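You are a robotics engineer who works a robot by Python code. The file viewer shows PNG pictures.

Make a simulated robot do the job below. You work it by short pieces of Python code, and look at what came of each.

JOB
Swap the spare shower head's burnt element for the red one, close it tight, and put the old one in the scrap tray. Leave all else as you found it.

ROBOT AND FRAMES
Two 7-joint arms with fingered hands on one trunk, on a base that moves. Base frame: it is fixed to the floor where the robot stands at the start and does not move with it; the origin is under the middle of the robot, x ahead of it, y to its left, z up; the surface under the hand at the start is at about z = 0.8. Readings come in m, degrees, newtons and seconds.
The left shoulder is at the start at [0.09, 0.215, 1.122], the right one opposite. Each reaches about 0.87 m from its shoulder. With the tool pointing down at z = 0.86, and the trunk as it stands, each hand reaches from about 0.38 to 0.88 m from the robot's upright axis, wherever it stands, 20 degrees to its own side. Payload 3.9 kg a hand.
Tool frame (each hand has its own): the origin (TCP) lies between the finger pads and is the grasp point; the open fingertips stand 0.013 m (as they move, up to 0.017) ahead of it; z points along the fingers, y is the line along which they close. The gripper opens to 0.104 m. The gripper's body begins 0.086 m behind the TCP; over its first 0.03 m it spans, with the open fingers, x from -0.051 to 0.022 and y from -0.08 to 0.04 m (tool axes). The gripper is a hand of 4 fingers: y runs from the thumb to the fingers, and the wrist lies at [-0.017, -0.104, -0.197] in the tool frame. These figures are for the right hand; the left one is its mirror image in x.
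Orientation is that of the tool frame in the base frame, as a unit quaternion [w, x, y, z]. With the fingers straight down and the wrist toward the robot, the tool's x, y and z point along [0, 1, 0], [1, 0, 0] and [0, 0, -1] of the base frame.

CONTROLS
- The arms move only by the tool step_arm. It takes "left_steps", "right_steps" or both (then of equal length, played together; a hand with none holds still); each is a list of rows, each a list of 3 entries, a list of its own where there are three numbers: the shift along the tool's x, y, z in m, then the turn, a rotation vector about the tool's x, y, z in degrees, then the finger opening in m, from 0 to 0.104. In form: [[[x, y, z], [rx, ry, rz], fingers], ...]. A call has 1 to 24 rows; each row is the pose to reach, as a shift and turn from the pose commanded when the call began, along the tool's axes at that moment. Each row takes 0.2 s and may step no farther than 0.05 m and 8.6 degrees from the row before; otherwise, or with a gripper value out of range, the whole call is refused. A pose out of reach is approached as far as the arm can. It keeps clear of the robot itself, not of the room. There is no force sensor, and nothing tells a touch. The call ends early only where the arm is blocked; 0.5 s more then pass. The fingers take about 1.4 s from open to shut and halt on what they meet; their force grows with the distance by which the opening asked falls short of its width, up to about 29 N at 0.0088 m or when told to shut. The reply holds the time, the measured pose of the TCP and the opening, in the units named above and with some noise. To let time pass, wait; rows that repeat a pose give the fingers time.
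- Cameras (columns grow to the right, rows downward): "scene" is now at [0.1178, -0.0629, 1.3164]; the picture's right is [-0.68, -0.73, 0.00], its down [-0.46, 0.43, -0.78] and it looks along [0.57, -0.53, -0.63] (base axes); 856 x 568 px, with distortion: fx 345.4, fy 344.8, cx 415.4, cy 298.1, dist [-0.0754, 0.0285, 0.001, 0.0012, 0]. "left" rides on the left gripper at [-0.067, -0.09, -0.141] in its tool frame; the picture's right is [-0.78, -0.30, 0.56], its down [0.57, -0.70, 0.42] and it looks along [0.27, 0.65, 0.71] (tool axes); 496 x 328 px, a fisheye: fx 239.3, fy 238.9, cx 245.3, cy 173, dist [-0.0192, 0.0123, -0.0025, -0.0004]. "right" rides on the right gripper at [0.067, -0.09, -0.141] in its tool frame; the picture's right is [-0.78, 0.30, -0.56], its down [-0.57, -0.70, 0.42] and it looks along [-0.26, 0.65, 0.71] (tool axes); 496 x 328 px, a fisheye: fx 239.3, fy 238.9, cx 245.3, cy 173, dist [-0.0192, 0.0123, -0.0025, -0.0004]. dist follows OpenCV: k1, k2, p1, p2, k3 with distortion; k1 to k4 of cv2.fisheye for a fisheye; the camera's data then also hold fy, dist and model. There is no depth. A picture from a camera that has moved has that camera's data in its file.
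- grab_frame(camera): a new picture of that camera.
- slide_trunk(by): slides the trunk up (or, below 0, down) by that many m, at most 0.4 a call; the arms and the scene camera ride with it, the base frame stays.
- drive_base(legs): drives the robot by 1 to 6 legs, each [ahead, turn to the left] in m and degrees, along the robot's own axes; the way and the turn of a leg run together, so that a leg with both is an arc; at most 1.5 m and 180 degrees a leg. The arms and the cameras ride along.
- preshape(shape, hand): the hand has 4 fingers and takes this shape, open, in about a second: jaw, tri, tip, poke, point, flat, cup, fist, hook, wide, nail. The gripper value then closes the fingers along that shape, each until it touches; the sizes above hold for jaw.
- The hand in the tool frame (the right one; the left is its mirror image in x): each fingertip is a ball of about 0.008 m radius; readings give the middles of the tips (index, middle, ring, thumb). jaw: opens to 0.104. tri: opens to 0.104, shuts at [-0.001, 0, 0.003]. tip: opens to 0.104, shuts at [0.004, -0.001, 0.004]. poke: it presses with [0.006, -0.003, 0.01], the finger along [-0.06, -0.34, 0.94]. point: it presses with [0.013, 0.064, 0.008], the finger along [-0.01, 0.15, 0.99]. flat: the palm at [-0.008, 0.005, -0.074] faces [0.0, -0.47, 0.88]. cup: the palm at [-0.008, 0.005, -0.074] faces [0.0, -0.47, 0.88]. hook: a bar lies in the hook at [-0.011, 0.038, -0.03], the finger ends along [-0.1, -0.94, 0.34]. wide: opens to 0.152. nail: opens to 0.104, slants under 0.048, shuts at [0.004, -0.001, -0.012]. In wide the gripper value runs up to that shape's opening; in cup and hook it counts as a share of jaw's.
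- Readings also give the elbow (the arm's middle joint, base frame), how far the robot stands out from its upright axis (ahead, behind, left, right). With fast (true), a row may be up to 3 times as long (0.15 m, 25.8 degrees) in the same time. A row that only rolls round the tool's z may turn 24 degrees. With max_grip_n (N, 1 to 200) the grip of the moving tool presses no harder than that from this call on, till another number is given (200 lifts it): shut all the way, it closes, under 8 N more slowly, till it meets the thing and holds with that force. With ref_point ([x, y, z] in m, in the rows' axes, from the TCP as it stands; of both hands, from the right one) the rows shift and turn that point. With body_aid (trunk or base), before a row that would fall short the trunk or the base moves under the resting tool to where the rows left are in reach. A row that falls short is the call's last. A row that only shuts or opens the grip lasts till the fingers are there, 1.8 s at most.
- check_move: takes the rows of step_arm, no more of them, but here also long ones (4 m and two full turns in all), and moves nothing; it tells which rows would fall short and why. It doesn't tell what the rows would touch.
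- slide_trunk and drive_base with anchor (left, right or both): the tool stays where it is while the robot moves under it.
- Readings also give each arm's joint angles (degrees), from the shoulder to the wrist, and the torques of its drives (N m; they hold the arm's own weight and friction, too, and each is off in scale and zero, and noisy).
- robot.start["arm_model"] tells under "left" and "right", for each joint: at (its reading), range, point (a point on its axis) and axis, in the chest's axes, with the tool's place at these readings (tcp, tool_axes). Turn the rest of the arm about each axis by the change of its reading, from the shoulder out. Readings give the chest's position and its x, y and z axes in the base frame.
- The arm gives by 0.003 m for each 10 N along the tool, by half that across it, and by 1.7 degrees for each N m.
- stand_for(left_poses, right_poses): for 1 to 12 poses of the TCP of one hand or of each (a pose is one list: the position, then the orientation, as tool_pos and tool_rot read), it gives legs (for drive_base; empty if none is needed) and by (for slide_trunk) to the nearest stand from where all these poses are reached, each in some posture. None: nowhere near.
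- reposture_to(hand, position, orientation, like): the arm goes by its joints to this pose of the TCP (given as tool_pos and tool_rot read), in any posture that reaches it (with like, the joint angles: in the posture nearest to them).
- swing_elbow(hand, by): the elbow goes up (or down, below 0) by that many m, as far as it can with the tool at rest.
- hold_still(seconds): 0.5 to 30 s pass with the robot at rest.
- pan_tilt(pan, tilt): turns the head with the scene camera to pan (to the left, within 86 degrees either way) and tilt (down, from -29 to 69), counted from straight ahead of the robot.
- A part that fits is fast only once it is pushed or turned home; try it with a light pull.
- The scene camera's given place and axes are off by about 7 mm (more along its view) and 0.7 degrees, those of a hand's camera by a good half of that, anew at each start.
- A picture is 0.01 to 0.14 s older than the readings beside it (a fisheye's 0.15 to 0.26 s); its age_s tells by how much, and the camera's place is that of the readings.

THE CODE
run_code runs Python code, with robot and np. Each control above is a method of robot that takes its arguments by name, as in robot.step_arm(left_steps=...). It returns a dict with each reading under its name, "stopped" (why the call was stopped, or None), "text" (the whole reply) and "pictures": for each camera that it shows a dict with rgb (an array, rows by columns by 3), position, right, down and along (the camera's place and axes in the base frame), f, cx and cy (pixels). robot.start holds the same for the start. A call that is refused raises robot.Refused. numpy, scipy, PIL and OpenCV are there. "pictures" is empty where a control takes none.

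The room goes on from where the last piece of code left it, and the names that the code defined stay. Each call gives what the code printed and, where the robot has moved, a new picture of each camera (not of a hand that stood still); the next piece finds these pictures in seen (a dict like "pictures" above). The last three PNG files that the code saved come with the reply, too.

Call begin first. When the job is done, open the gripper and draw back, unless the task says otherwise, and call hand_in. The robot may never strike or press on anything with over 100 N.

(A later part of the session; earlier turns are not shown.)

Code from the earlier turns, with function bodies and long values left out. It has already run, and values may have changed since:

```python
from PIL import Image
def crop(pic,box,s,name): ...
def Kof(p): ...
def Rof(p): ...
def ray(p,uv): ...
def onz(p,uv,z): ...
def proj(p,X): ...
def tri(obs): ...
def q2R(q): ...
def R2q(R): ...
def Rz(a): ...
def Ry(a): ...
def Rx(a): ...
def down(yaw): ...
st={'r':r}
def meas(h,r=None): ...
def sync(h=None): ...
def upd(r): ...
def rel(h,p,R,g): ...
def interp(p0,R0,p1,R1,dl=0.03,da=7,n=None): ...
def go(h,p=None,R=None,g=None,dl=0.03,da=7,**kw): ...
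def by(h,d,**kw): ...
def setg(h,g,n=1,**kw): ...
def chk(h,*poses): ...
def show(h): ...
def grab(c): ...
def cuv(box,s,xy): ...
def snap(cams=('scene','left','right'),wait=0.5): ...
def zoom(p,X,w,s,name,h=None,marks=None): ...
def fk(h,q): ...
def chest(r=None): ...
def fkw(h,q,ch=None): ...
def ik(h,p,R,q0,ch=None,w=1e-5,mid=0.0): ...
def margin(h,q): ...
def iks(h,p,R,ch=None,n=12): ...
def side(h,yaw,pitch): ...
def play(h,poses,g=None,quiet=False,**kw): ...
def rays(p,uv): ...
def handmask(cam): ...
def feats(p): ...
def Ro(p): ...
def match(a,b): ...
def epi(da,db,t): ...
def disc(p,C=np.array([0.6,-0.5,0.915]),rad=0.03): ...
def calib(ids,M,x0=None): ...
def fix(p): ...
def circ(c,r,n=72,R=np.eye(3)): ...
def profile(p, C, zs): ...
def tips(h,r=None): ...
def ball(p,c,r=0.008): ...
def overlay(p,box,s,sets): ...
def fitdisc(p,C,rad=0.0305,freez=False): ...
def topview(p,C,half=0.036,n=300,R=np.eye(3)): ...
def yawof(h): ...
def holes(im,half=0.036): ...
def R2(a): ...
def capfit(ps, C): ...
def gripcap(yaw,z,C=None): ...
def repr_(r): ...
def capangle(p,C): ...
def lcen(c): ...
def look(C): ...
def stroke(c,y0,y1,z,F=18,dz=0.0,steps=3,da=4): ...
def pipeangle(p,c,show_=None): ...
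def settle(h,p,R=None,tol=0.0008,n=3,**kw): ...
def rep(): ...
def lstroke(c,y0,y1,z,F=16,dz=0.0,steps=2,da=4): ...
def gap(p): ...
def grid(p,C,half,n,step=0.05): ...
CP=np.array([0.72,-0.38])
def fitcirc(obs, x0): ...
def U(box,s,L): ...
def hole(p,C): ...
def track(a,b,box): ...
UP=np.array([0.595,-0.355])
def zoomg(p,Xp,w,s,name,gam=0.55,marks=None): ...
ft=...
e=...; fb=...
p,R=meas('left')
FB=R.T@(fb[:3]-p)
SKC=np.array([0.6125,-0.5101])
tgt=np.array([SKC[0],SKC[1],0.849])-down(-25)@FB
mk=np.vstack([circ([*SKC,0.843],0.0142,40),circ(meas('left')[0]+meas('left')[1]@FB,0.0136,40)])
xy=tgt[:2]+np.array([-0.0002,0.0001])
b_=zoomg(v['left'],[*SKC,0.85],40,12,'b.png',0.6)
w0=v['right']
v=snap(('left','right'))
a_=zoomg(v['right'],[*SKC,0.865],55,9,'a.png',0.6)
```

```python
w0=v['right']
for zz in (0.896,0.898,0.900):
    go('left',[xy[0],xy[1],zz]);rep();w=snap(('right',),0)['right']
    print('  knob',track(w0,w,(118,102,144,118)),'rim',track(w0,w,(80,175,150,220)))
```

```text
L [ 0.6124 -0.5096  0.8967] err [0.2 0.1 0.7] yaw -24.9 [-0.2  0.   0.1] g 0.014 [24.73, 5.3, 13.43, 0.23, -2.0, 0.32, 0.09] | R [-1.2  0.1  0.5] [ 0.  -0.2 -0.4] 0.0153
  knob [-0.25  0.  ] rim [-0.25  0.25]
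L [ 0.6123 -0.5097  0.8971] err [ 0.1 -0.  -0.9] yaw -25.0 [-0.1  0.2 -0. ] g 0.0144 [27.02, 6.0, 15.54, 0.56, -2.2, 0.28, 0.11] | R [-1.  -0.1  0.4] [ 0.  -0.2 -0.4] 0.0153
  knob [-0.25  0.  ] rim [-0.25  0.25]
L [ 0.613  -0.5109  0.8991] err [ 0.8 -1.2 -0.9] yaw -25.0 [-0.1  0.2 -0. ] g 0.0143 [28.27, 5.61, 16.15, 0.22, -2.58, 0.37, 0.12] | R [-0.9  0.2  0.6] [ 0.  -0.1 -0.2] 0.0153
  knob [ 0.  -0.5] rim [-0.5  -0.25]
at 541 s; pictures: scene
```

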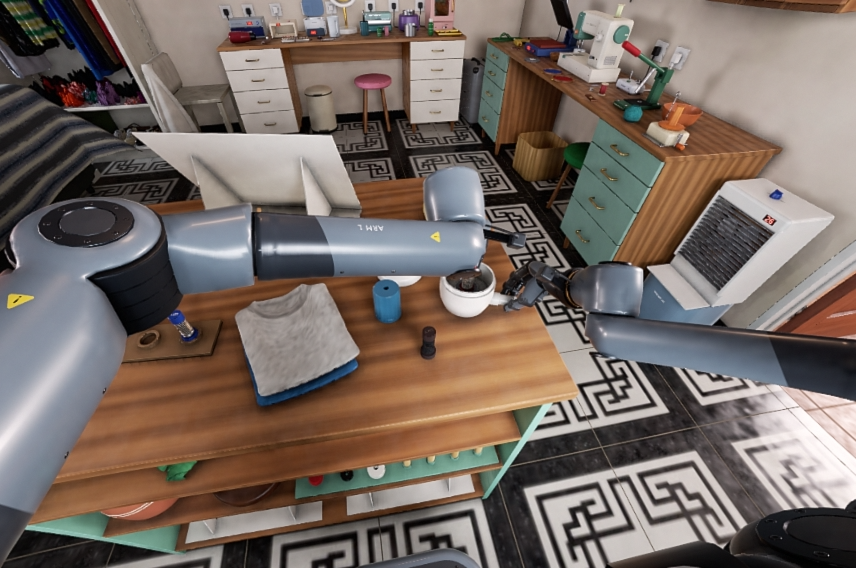

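```python
go('left',[xy[0],xy[1],0.890],dl=0.003);rep()
go('left',[xy[0],xy[1],0.896],dl=0.003);setg('left',0.05,1)
go('left',[xy[0],xy[1],0.95],dl=0.012)
go('left',[0.62,-0.45,0.95],down(-30));v=snap()
a_=zoomg(v['left'],[*SKC,0.87],50,9,'a.png',0.7);b_=zoomg(v['right'],[*SKC,0.865],55,9,'b.png',0.7)
go('left',[0.60,-0.30,0.945],down(-30),g=0.078);v1=snap(('left','scene'))
UC=np.array([UP[0],UP[1],0.8725])
ct=tri([hole(v1['left'],UC),hole(v['scene'],UC)]);print(ct)
```

```text
L [ 0.6128 -0.5097  0.8962] err [ 0.6 -0.   6.2] yaw -24.9 [-0.4 -0.1  0.1] g 0.0149 [19.98, 4.95, 10.13, 0.36, -1.12, 0.01, 0.03] | R [-1.6  0.2  0.2] [-0.1 -0.  -0.1] 0.0153
a.png pic 259 box (268, 150) s 9
b.png pic 260 box (84, 99) s 9
(array([ 0.5938, -0.3521,  0.873 ]), [0.0002, 0.0002])
at 551 s; pictures: scene, left, a.png, b.png
```

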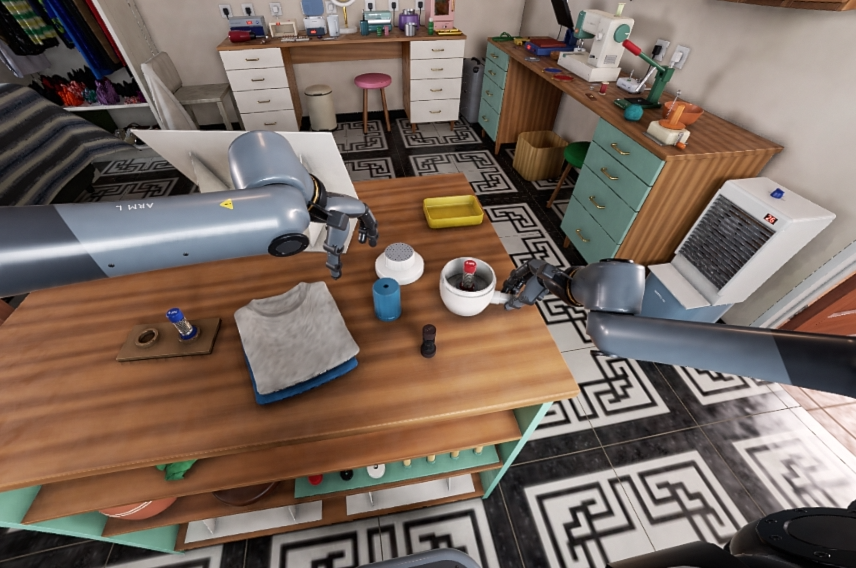

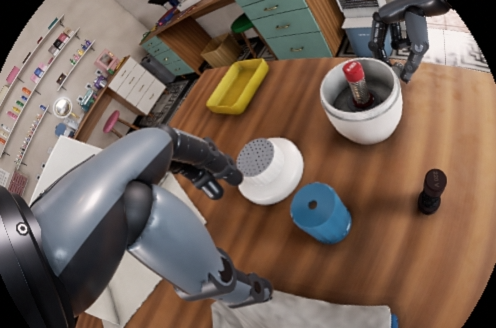

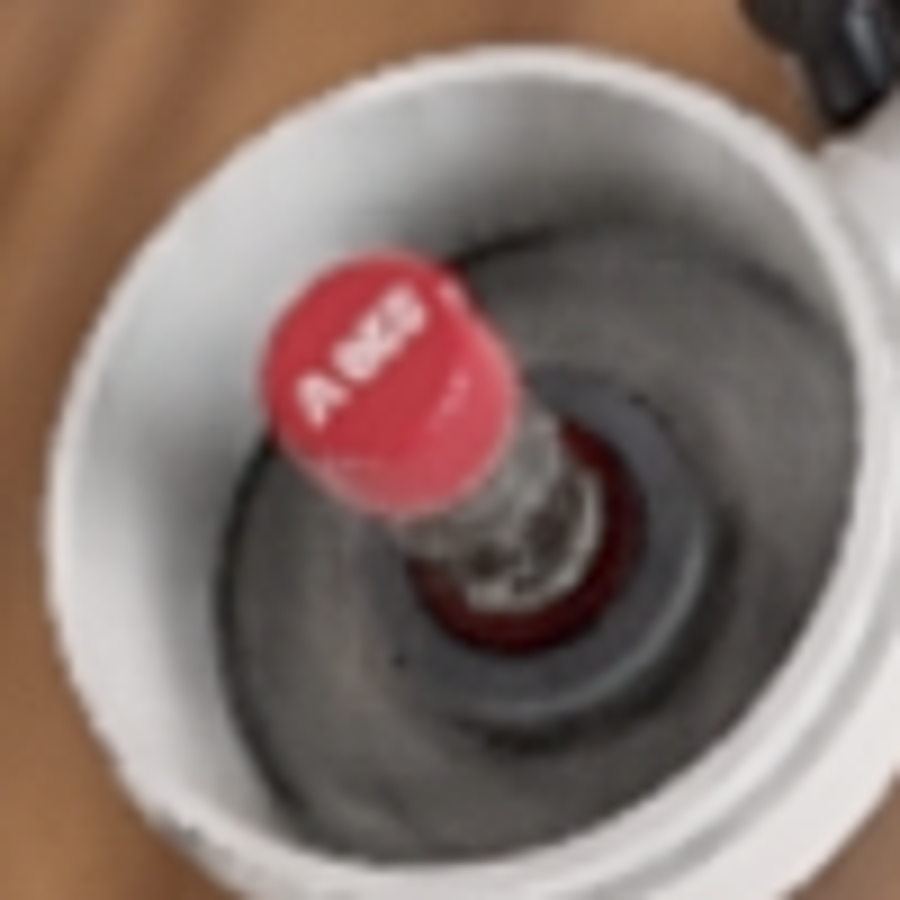

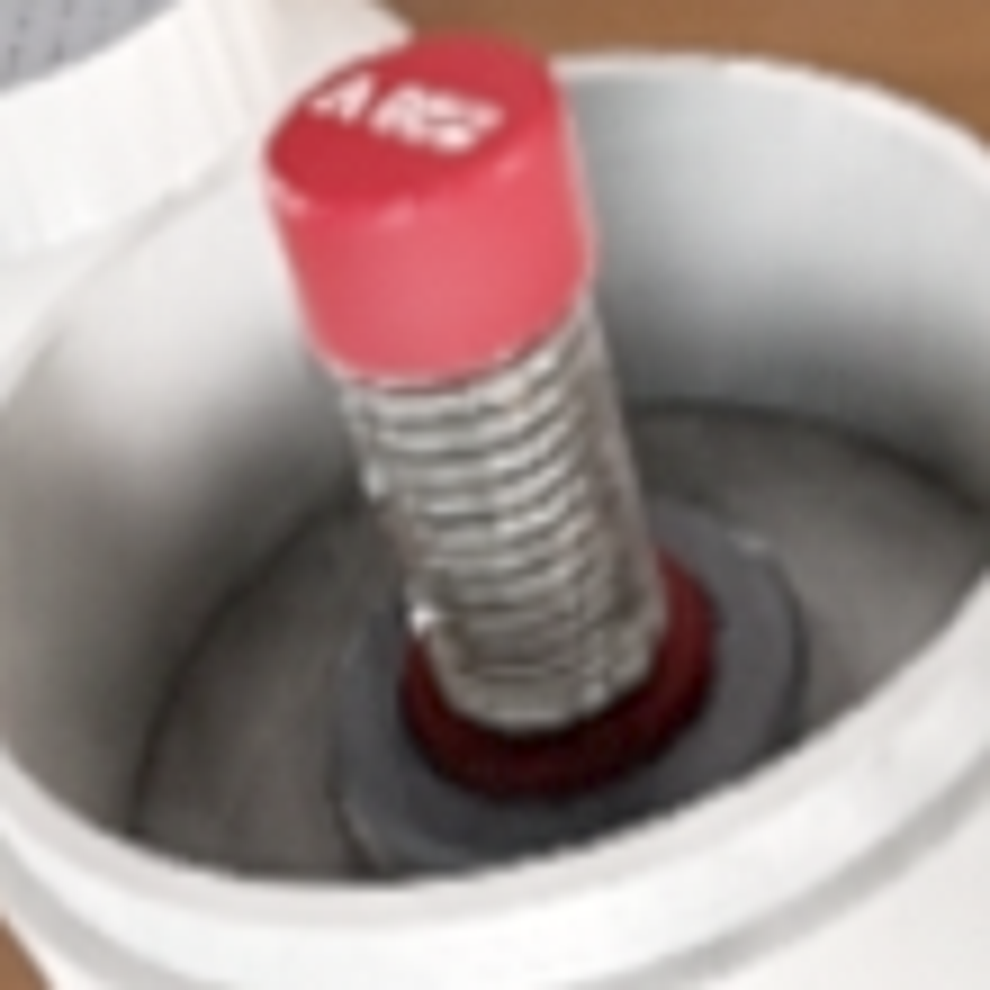

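```python
RT2,res=tri([(fix(v['left']),cuv(a_,9,(363,355))),(fix(v['right']),cuv(b_,9,(410,122)))]);print(RT2,res)
go('left',[0.594,-0.353,0.92],down(-30),dl=0.02)
print(settle('left',[0.594,-0.353,0.8615],dl=0.012))
setg('left',0.04,1,max_grip_n=5);setg('left',0.04,1);setg('left',0.03,2,max_grip_n=20);rep();print(st['r']['left_fingertips'])
by('left',[0,0,0.02],dl=0.006);go('left',[0.594,-0.353,0.995],dl=0.02)
go('left',[RT2[0],RT2[1],0.995],down(-88),dl=0.02)
print(settle('left',[RT2[0],RT2[1],0.975],dl=0.01))
v=snap()
a_=zoomg(v['right'],[*SKC,0.93],70,7,'a.png',0.9);b_=zoomg(v['left'],[*SKC,0.93],60,8,'b.png',0.8)
```

```text
[ 0.6128 -0.5105  0.9016] [0.0006, 0.0006]
[ 0.0002 -0.0007  0.0009]
L [ 0.5943 -0.3537  0.8625] err [-0.5  0.4  1.6] yaw -30.0 [0. 0. 0.] g 0.0408 [23.98, 4.29, 14.98, 1.6, -1.82, 0.33, 0.08] | R [-1.2  0.   0.3] [ 0.1 -0.2 -0. ] 0.0153
[[-0.0092, 0.0297, 0.0034], [0.0107, 0.0308, 0.004], [0.0299, -0.0052, -0.063], [0.0012, -0.029, 0.0034]]
[ 0.0003  0.0003 -0.0001]
a.png pic 265 box (48, 3) s 7
b.png pic 264 box (206, 181) s 8
at 565 s; pictures: scene, left, a.png, b.png
```

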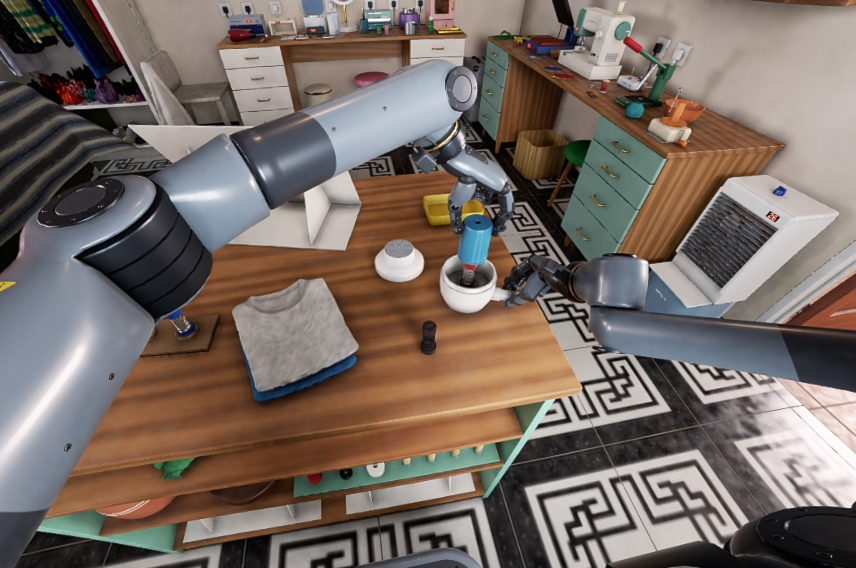

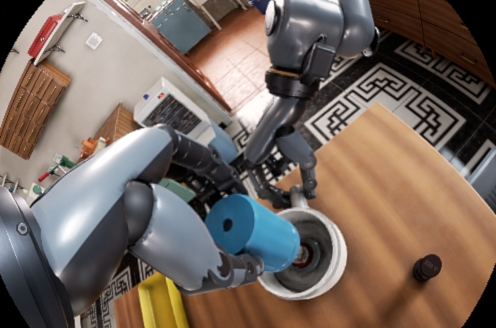

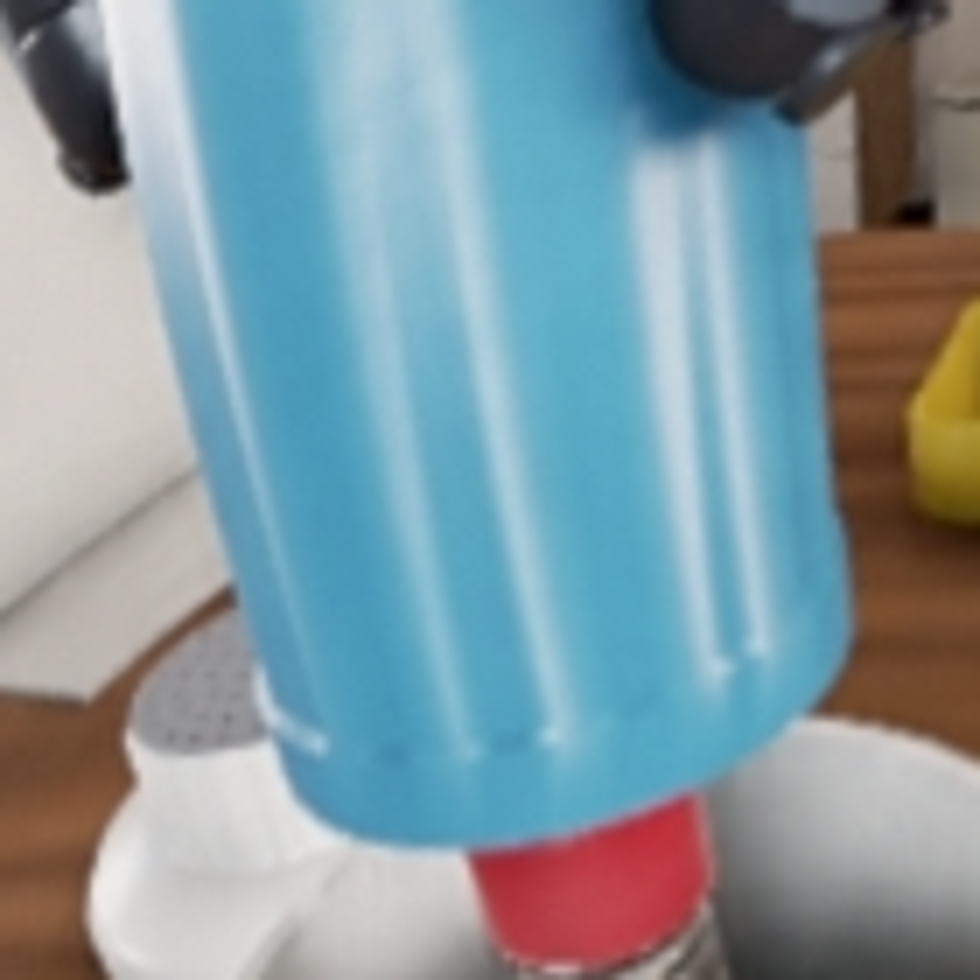

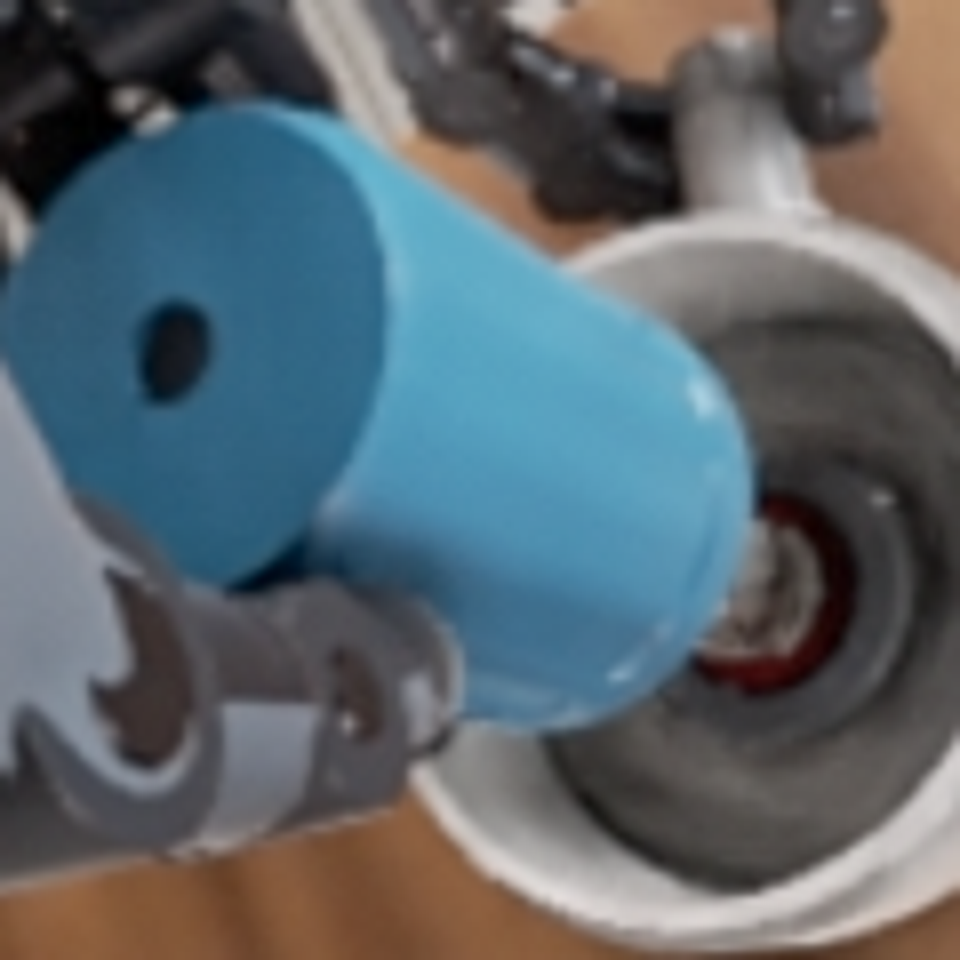

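```python
cb,e=fitcirc([(v['right'],U(a_,7,[(305,810),(360,838),(450,850),(600,825),(730,770),(820,705),(850,650)])),(v['left'],U(b_,8,[(720,375),(752,450),(745,550),(700,645),(630,705),(550,730)]))],[0.613,-0.51,0.913,0.026]);print(cb,e)
p,R=meas('left');CB=R.T@(cb[:3]-p);print('cup bottom in tool',CB)
print('cup top in tool',R.T@(onz(fix(v['left']),cuv(b_,8,(175,352)),p[2]+0.0105)-p))
SKC=np.array([0.6127,-0.5103])
tgt=np.array([SKC[0],SKC[1],0.850])-down(-88)@CB
go('left',tgt+[0,0,0.03],dl=0.008)
print(settle('left',tgt,dl=0.006,tol=0.0005));rep()
v=snap(('left','right'))
mk=np.vstack([circ([*SKC,0.843],0.022,60),circ(meas('left')[0]+meas('left')[1]@CB,cb[3],60)])
a_=zoomg(v['right'],[*SKC,0.85],45,11,'a.png',0.6,mk);b_=zoomg(v['left'],[*SKC,0.85],40,12,'b.png',0.6,mk)
```

```text
[ 0.614  -0.512   0.9124  0.0266] 0.14
cup bottom in tool [0.0005 0.0018 0.0625]
cup top in tool [-0.0012  0.0003 -0.0105]
[ 0.0002  0.0001 -0.0007]
L [ 0.6124 -0.5084  0.9118] err [0.2 0.2 0. ] yaw -87.8 [ 0.1 -0.2  0.2] g 0.0397 [26.6, 4.6, 12.66, 1.76, -0.71, 0.42, 0.08] | R [-1.1  0.1  0.3] [-0.  -0.3 -0.1] 0.0153
a.png pic 267 box (99, 122) s 11
b.png pic 266 box (232, 204) s 12
at 570 s; pictures: scene, left, a.png, b.png
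```

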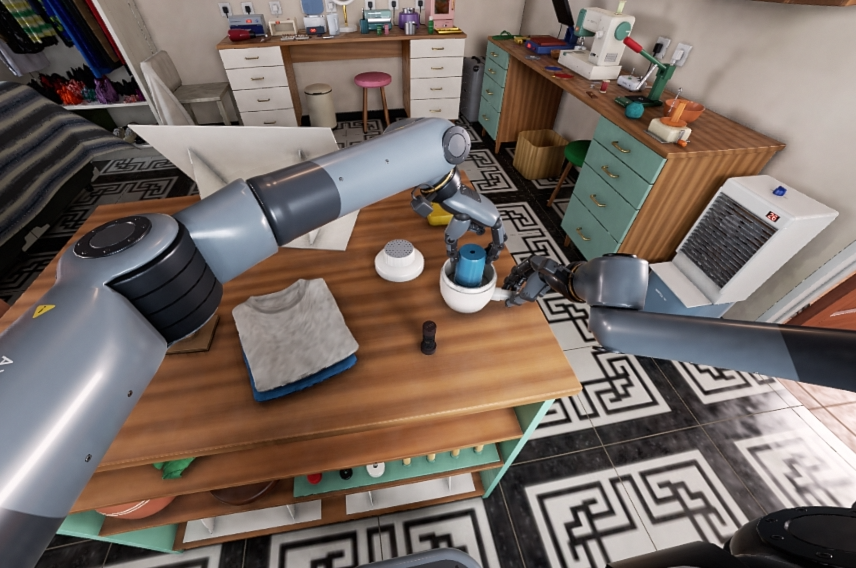

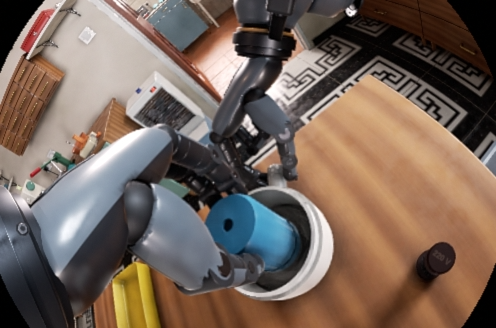

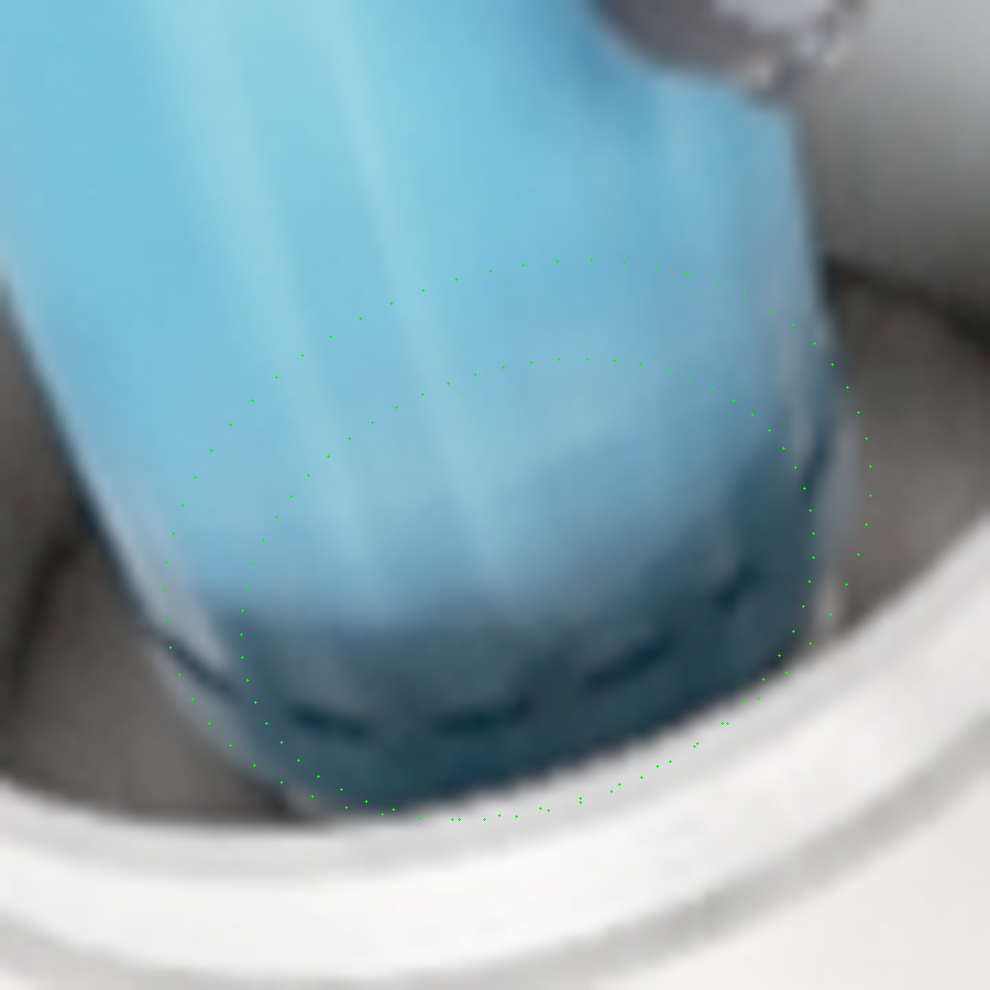

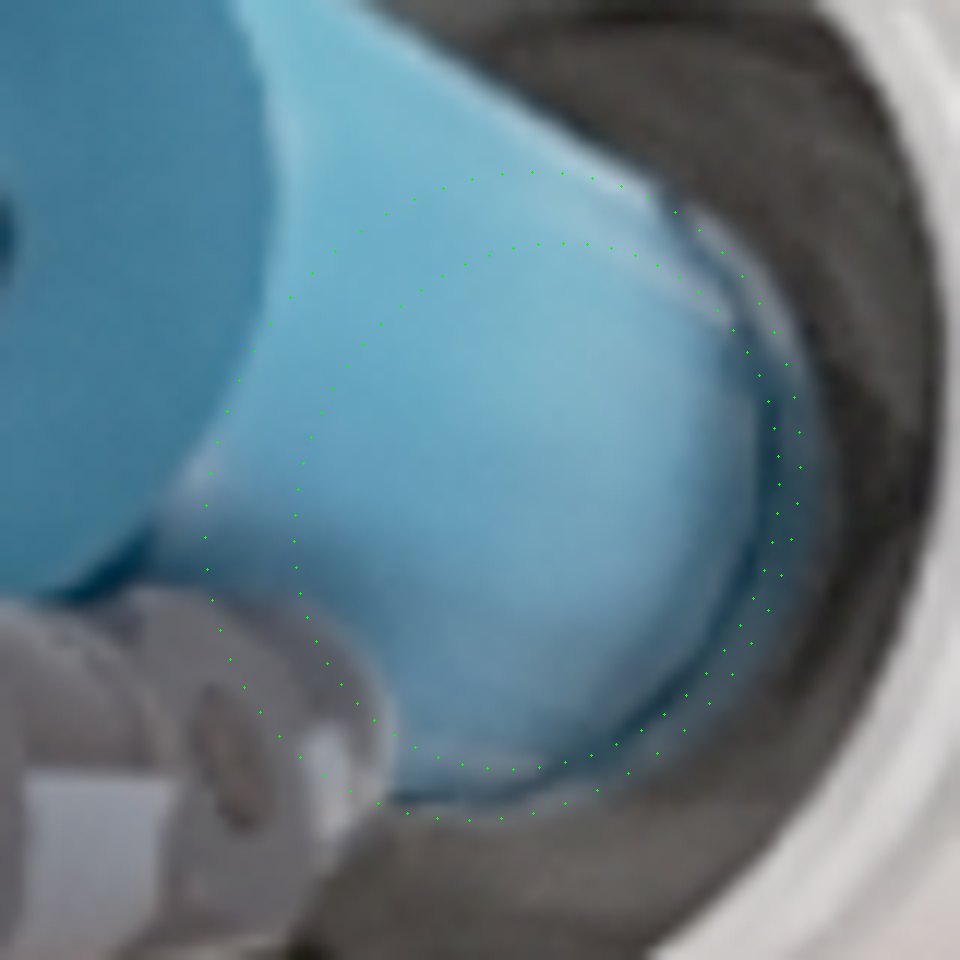

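```python
xy=tgt[:2]+np.array([0.0005,-0.0003]);setg('left',0.03,1,max_grip_n=26)
for zz in (0.908,0.906,0.904,0.902,0.900,0.898,0.896):
    go('left',[xy[0],xy[1],zz]);rep()
    if meas('left')[0][2]-zz>0.003: break
v=snap(('left','right'))
print(tri([hole(v['left'],meas('left')[0]+[0,0,0.0105]),hole(v['right'],meas('left')[0]+[0,0,0.0105])]))
Image.fromarray(overlay(v['right'],(50,50,270,260),4,[])).save('a.png')
```

```text
L [ 0.6119 -0.5093  0.9094] err [-0.8 -0.5  1.4] yaw -87.8 [ 0.1 -0.2  0.2] g 0.0389 [27.03, 4.64, 12.67, 1.93, -0.83, 0.42, 0.07] | R [-1.1  0.   0.3] [-0.  -0.3 -0.1] 0.0153
L [ 0.6141 -0.5096  0.9059] err [ 1.4 -0.8 -0.1] yaw -87.8 [ 0.1 -0.2  0.2] g 0.0388 [26.98, 5.08, 12.45, 2.15, -0.85, 0.51, 0.1] | R [-1.1  0.   0.2] [-0.  -0.3 -0.1] 0.0153
L [ 0.6131 -0.5092  0.9047] err [ 0.4 -0.4  0.7] yaw -87.8 [ 0.1 -0.2  0.2] g 0.0388 [26.9, 4.9, 12.51, 2.04, -0.92, 0.49, 0.06] | R [-1.1  0.   0.3] [-0.  -0.3 -0.1] 0.0153
L [ 0.6129 -0.506   0.9032] err [0.2 2.8 1.2] yaw -87.8 [ 0.1 -0.1  0.2] g 0.0388 [27.87, 4.81, 12.72, 1.87, -0.85, 0.4, -0.01] | R [-1.1  0.   0.3] [-0.  -0.3 -0.1] 0.0153
L [ 0.6135 -0.5082  0.8986] err [ 0.8  0.6 -1.4] yaw -87.8 [ 0.1 -0.1  0.2] g 0.0389 [27.03, 4.73, 12.24, 1.96, -1.06, 0.52, 0.05] | R [-1.1  0.   0.2] [-0.  -0.3 -0.1] 0.0153
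L [ 0.6143 -0.5082  0.8988] err [1.6 0.6 0.8] yaw -87.8 [ 0.1 -0.1  0.2] g 0.0389 [27.1, 4.7, 12.39, 2.13, -1.01, 0.54, 0.05] | R [-1.1  0.   0.3] [-0.  -0.3 -0.1] 0.0153
L [ 0.6129 -0.5082  0.8964] err [0.2 0.6 0.4] yaw -87.8 [ 0.  -0.1  0.2] g 0.0389 [26.26, 5.12, 11.8, 2.11, -1.18, 0.53, 0.04] | R [-1.1  0.   0.3] [-0.  -0.3 -0.1] 0.0153
(array([ 0.6137, -0.5103,  0.9055]), [0.0005, 0.0005])
at 576 s; pictures: scene, left, a.png
```

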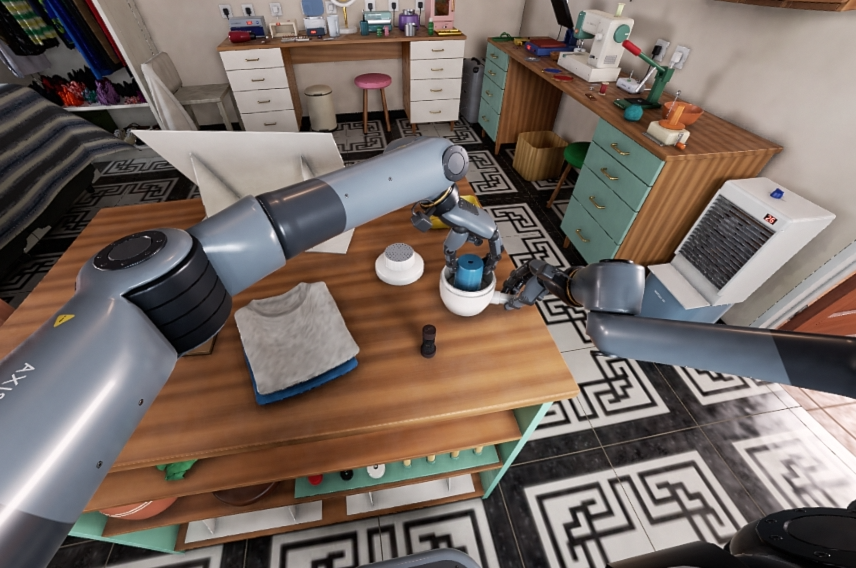

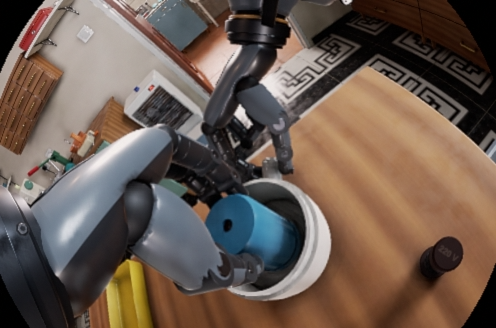

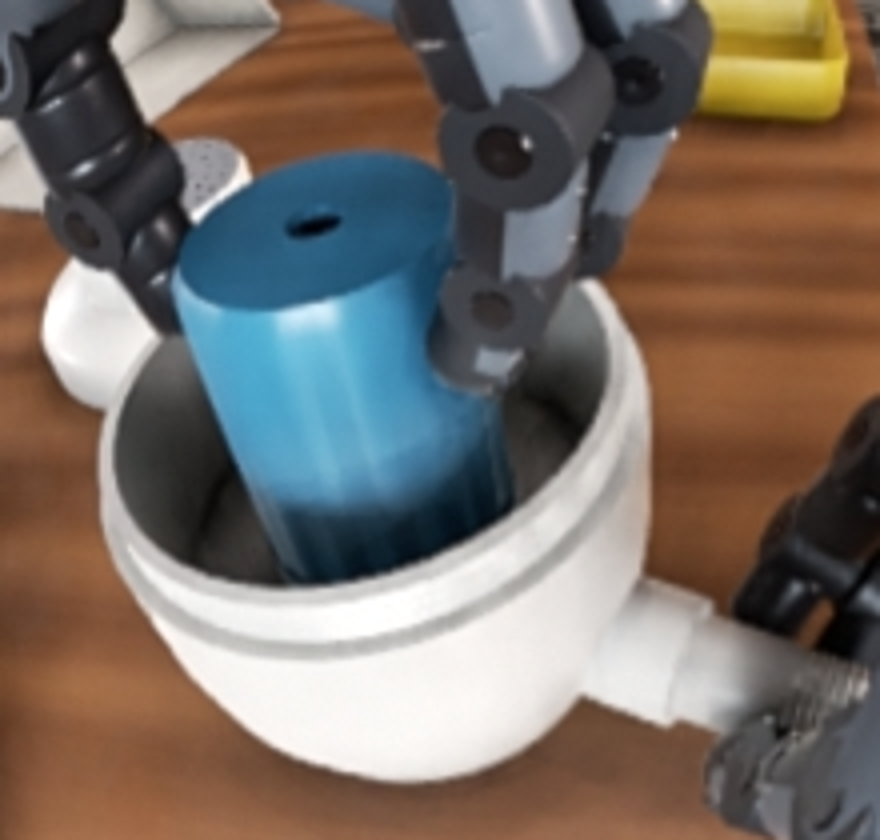

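```python
w0=v['right']
for zz in (0.894,0.892,0.890,0.888,0.894,0.897,0.8995):
    go('left',[xy[0],xy[1],zz],dl=0.003);rep();w=snap(('right',),0)['right']
    print('  cup',track(w0,w,(115,98,142,116)),'rim',track(w0,w,(80,175,150,220)))
```

```text
L [ 0.6122 -0.5089  0.8964] err [-0.5 -0.1  2.4] yaw -87.8 [ 0.  -0.2  0.2] g 0.0389 [24.67, 5.16, 10.67, 2.04, -1.14, 0.43, 0.06] | R [-1.  -0.9 -0.7] [-0.1 -0.2 -0.1] 0.0153
  cup [0. 0.] rim [0. 0.]
L [ 0.6127 -0.5086  0.8965] err [0.  0.2 4.5] yaw -87.8 [-0.1 -0.2  0.2] g 0.0389 [22.45, 4.46, 9.87, 1.36, -1.55, 0.33, -0.01] | R [-1.1 -0.8 -0.2] [ 0.1 -0.2 -0.1] 0.0153
  cup [-0.5   0.75] rim [0.25 0.5 ]
L [ 0.6126 -0.5085  0.8962] err [-0.1  0.3  6.2] yaw -87.8 [-0.2 -0.2  0.2] g 0.0387 [20.65, 4.58, 8.58, 1.22, -1.81, 0.31, -0.15] | R [-1.3 -0.7 -0.2] [ 0.1 -0.2 -0.1] 0.0153
  cup [-0.5   0.75] rim [ 0.   -0.25]
L [ 0.6117 -0.5093  0.8954] err [-1.  -0.5  7.4] yaw -87.8 [-0.2 -0.3  0.2] g 0.039 [19.55, 3.23, 6.79, 1.43, -1.74, 0.42, -0.08] | R [-1.4 -0.8 -0.6] [-0.  -0.2 -0.2] 0.0153
  cup [0.  0.5] rim [0.5 0. ]
L [ 0.6118 -0.5086  0.897 ] err [-0.9  0.2  3. ] yaw -87.8 [ 0.  -0.2  0.2] g 0.0389 [25.85, 4.87, 10.7, 2.26, -1.01, 0.48, 0.04] | R [-0.8 -0.9 -0.4] [ 0.1 -0.2 -0.2] 0.0153
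  cup [-0.25  0.75] rim [0.5 0. ]
L [ 0.6121 -0.5082  0.8975] err [-0.6  0.6  0.5] yaw -87.8 [ 0.  -0.1  0.2] g 0.0386 [27.41, 5.89, 13.05, 2.46, -0.99, 0.31, 0.05] | R [0.6 1.  0.2] [ 0.1 -0.2 -0.1] 0.0153
  cup [-1.  1.] rim [0.   0.25]
L [ 0.6131 -0.5071  0.8966] err [ 0.4  1.7 -2.9] yaw -87.8 [ 0.  -0.1  0.2] g 0.0388 [30.61, 5.6, 14.85, 2.09, -1.07, 0.39, 0.1] | R [0.8 1.2 0.2] [ 0.1 -0.2 -0.1] 0.0153
  cup [-0.75  0.75] rim [-0.25  0.  ]
at 579 s; pictures: scene
```

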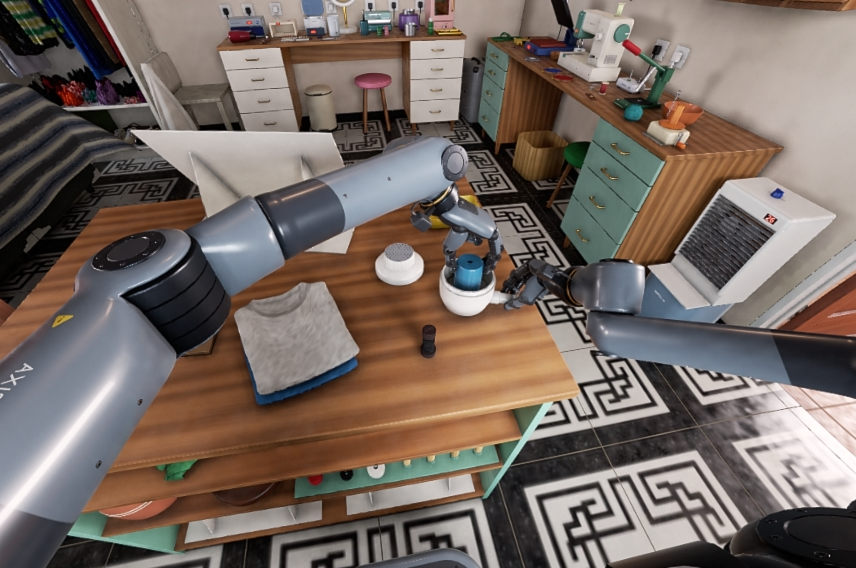

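```python
go('left',[xy[0],xy[1],0.890],dl=0.003);rep();go('left',[xy[0],xy[1],0.896],dl=0.003)
setg('left',0.078,1)
go('left',[xy[0],xy[1],0.95],dl=0.012)
go('left',[0.63,-0.45,0.955],down(-30),g=0.09,da=8);v=snap()
ct=tri([hole(v['left'],[*SKC,0.905]),hole(v['right'],[*SKC,0.905])]);print('cup top',ct)
go('left',[0.70,-0.33,0.93],down(-30));v1=snap(('left','scene'))
print(capfit([v1['left'],v['scene']],[CP[0],CP[1],0.847]),capangle(v1['left'],[CP[0],CP[1],0.847]))
```

```text
L [ 0.6122 -0.5088  0.8956] err [-0.5 -0.   5.6] yaw -87.9 [-0.1 -0.2  0.1] g 0.0389 [20.79, 3.97, 8.73, 1.19, -1.62, 0.3, -0.09] | R [-0.9  0.1 -0.3] [-0.1 -0.2 -0.1] 0.0153
cup top (array([ 0.6132, -0.5093,  0.9049]), [0.0003, 0.0003])
((array([ 0.719 , -0.3801,  0.8491]), [0.0002, 0.0002]), [('ang 8', 4.8), ('ang 9', 3.03)]) ('ang 8', array([ 0.7203, -0.3805]), 4.8)
at 588 s; pictures: scene, left
```

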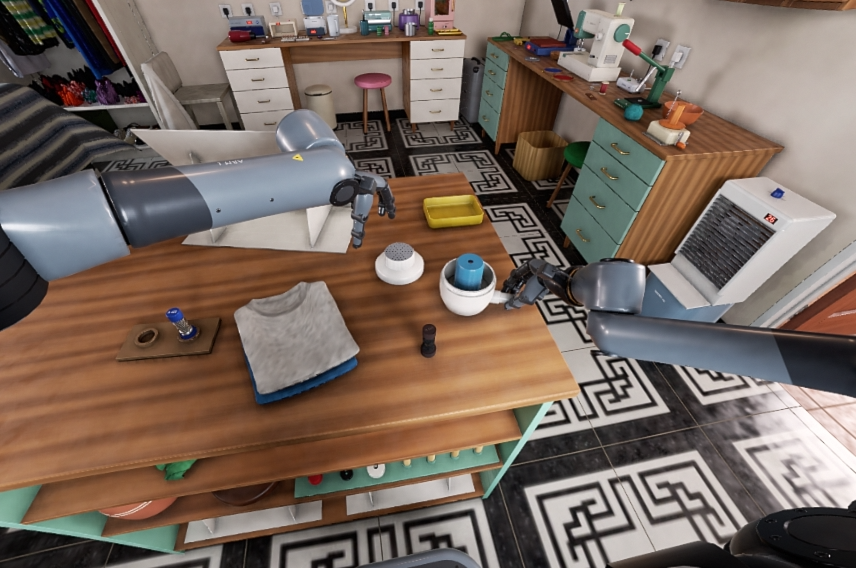

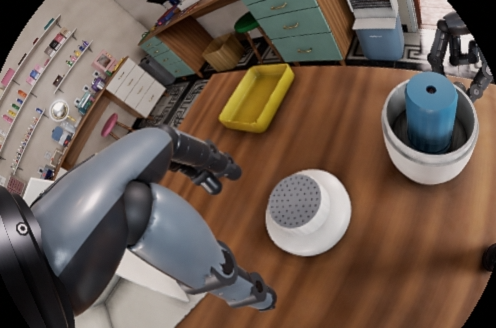

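```python
go('left',[0.7195,-0.380,0.89],down(-30),dl=0.02)
print(settle('left',[0.7195,-0.380,0.8405],dl=0.012))
setg('left',0.05,1,max_grip_n=5);setg('left',0.05,1);setg('left',0.04,2,max_grip_n=18);rep();print(st['r']['left_fingertips'])
by('left',[0,0,0.02],dl=0.006);go('left',[0.7195,-0.380,0.985],dl=0.02)
SKC=np.array([0.6128,-0.5098])
go('left',[SKC[0],SKC[1],0.985],down(-20),dl=0.02)
print(settle('left',[SKC[0],SKC[1],0.935],dl=0.008));rep()
v=snap();p,R=meas('left')
(c,res),an=capfit([v['left'],v['right']],p+[0,0,0.008]);print(c,res,an,'in tool',R.T@(c-p))
mk=np.vstack([circ([*SKC,0.875],0.0462,60),circ([c[0],c[1],c[2]-0.047],0.053,60),circ(c,0.0305,60)])
a_=zoomg(v['right'],[*SKC,0.89],100,5,'a.png',1.2,mk);b_=zoomg(v['left'],[*SKC,0.89],85,6,'b.png',1.2,mk)
```

```text
[-0.001   0.0012 -0.0008]
L [ 0.719  -0.3794  0.8399] err [-0.3  1.3 -0.5] yaw -30.4 [-0.2  0.  -0.4] g 0.0588 [28.71, 4.73, 12.3, 0.62, -1.67, 0.47, 0.17] | R [0.8 0.6 0.9] [ 0.2 -0.3 -0.1] 0.0153
[[-0.0097, 0.0371, 0.0035], [0.0104, 0.0374, 0.0041], [0.0292, -0.0041, -0.0647], [0.0, -0.0376, 0.0031]]
[-0.0004  0.0006 -0.0015]
L [ 0.6124 -0.5092  0.9335] err [ 0.9  2.  -1.1] yaw -20.1 [-0.1 -0.2 -0.1] g 0.0564 [24.95, 6.52, 14.01, -0.53, -2.15, 0.26, 0.17] | R [0.8 0.6 0.8] [ 0.2 -0.3 -0.1] 0.0153
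[ 0.6117 -0.5093  0.9405] [0.0002, 0.0002] [('ang 20', 3.68), ('ang 20', 3.8)] in tool [-0.0005 -0.0008 -0.0071]
a.png pic 284 box (32, 25) s 5
b.png pic 283 box (178, 153) s 6
at 604 s; pictures: scene, left, a.png, b.png
```

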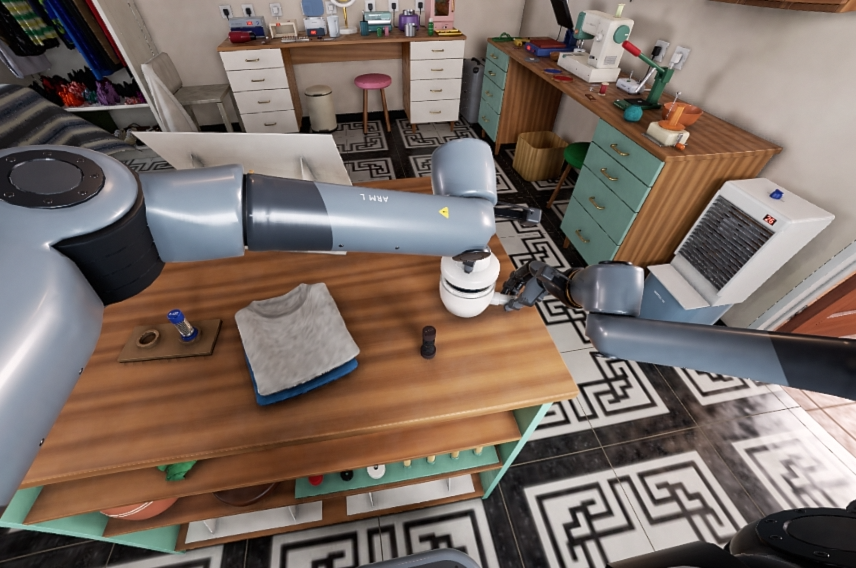

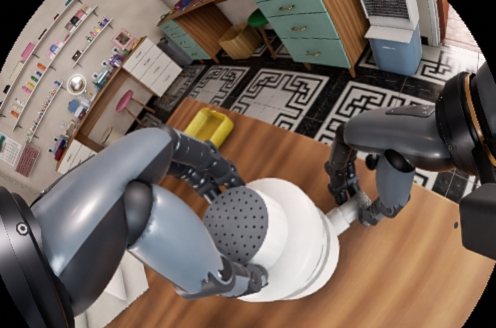

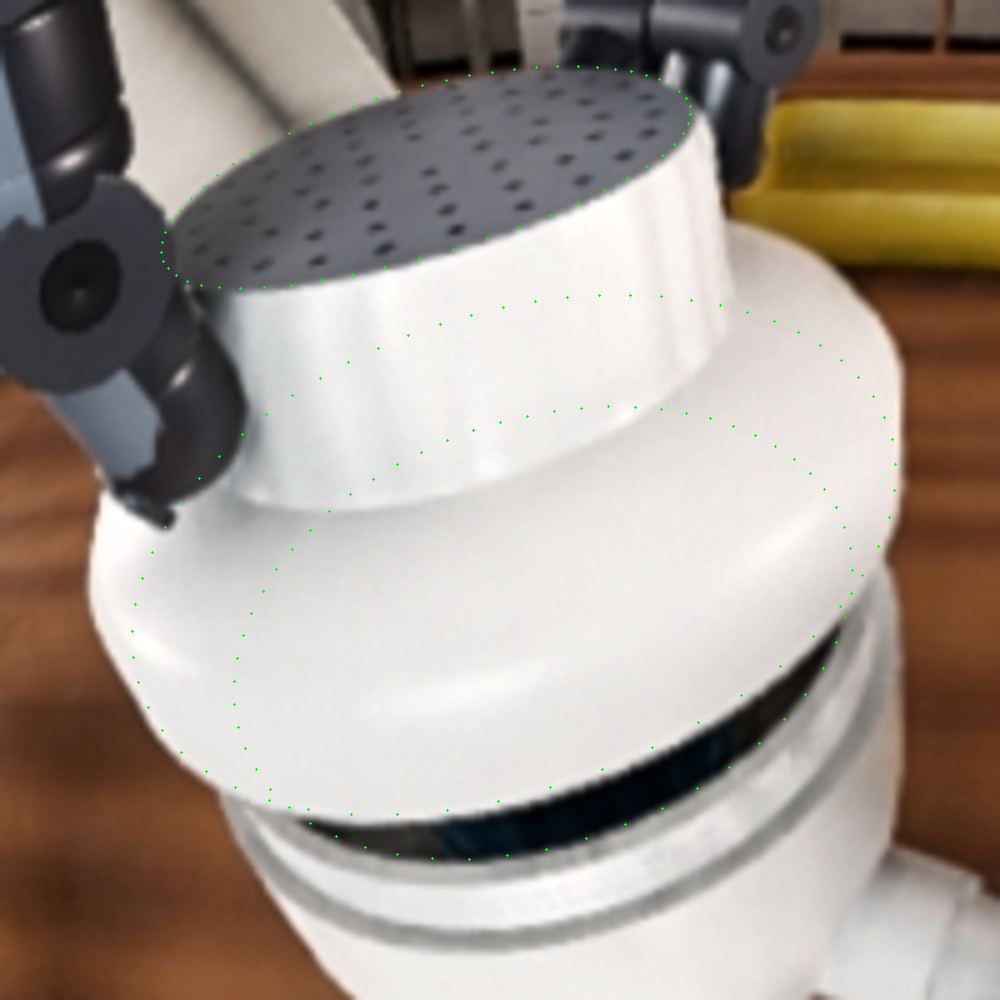

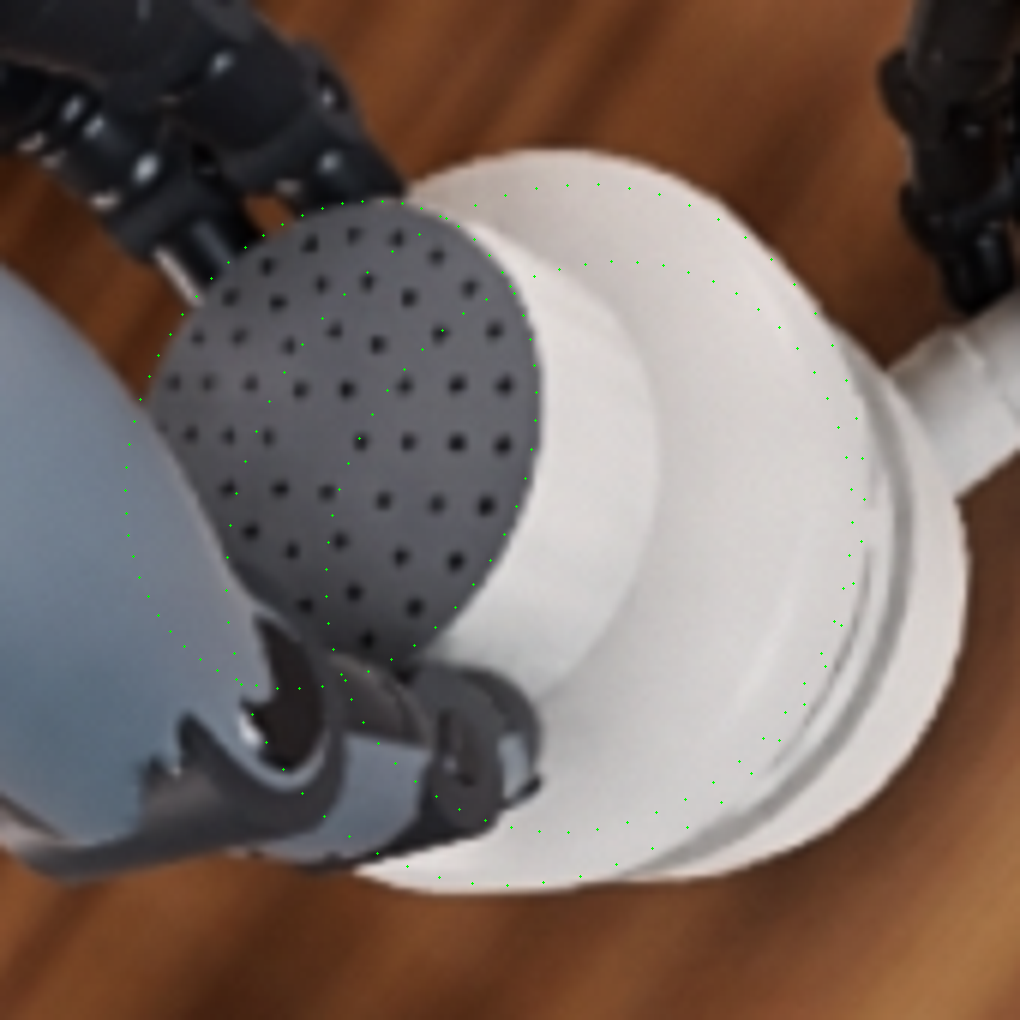

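```python
xy=(np.array([*SKC,0])-R@np.array([-0.0005,-0.0008,0]))[:2]
print(settle('left',[xy[0],xy[1],0.920],dl=0.005,tol=0.0006))
for zz in (0.917,0.915,0.913,0.911,0.909,0.907):
    go('left',[xy[0],xy[1],zz]);rep()
    if meas('left')[0][2]-zz>0.003: break
v=snap();print(capfit([v['left'],v['right']],meas('left')[0]+[0,0,0.007]),gap(v['right']))
Image.fromarray(overlay(v['right'],(50,50,270,260),4,[])).save('a.png')
```

```text
[0.0006 0.0001 0.    ]
L [ 0.6143 -0.5099  0.9166] err [ 0.6 -0.3 -0.4] yaw -20.1 [-0.  -0.2 -0.1] g 0.0564 [25.01, 5.56, 13.88, -0.38, -2.13, 0.27, 0.13] | R [0.9 0.6 0.8] [ 0.2 -0.3 -0.1] 0.0153
L [ 0.6136 -0.509   0.9153] err [-0.1  0.6  0.3] yaw -20.1 [-0.  -0.2 -0.1] g 0.0559 [24.83, 6.01, 13.94, -0.26, -2.17, 0.24, 0.15] | R [0.9 0.5 1. ] [ 0.2 -0.3 -0.1] 0.0153
L [ 0.6147 -0.5095  0.9131] err [1.  0.1 0.1] yaw -20.1 [-0.  -0.2 -0.1] g 0.0559 [24.7, 5.72, 13.75, -0.39, -2.15, 0.31, 0.16] | R [0.9 0.6 1.1] [ 0.1 -0.3 -0.2] 0.0153
L [ 0.6146 -0.5096  0.9127] err [0.9 0.  1.7] yaw -20.1 [-0.1 -0.2 -0.1] g 0.0559 [21.87, 5.0, 11.93, -0.16, -1.7, 0.27, 0.2] | R [0.7 0.6 1. ] [ 0.1 -0.1 -0.4] 0.0153
L [ 0.6137 -0.5086  0.9127] err [-0.   1.   3.7] yaw -20.2 [-0.1 -0.3 -0.2] g 0.0558 [21.28, 5.64, 11.28, 0.5, -1.35, 0.23, 0.14] | R [0.5 0.7 0.7] [ 0.1 -0.1 -0.4] 0.0153
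((array([ 0.6134, -0.5094,  0.9195]), [0.0003, 0.0003]), [('ang 19', 3.74), ('ang 19', 4.58)]) 1.51
at 608 s; pictures: scene, left, a.png
```

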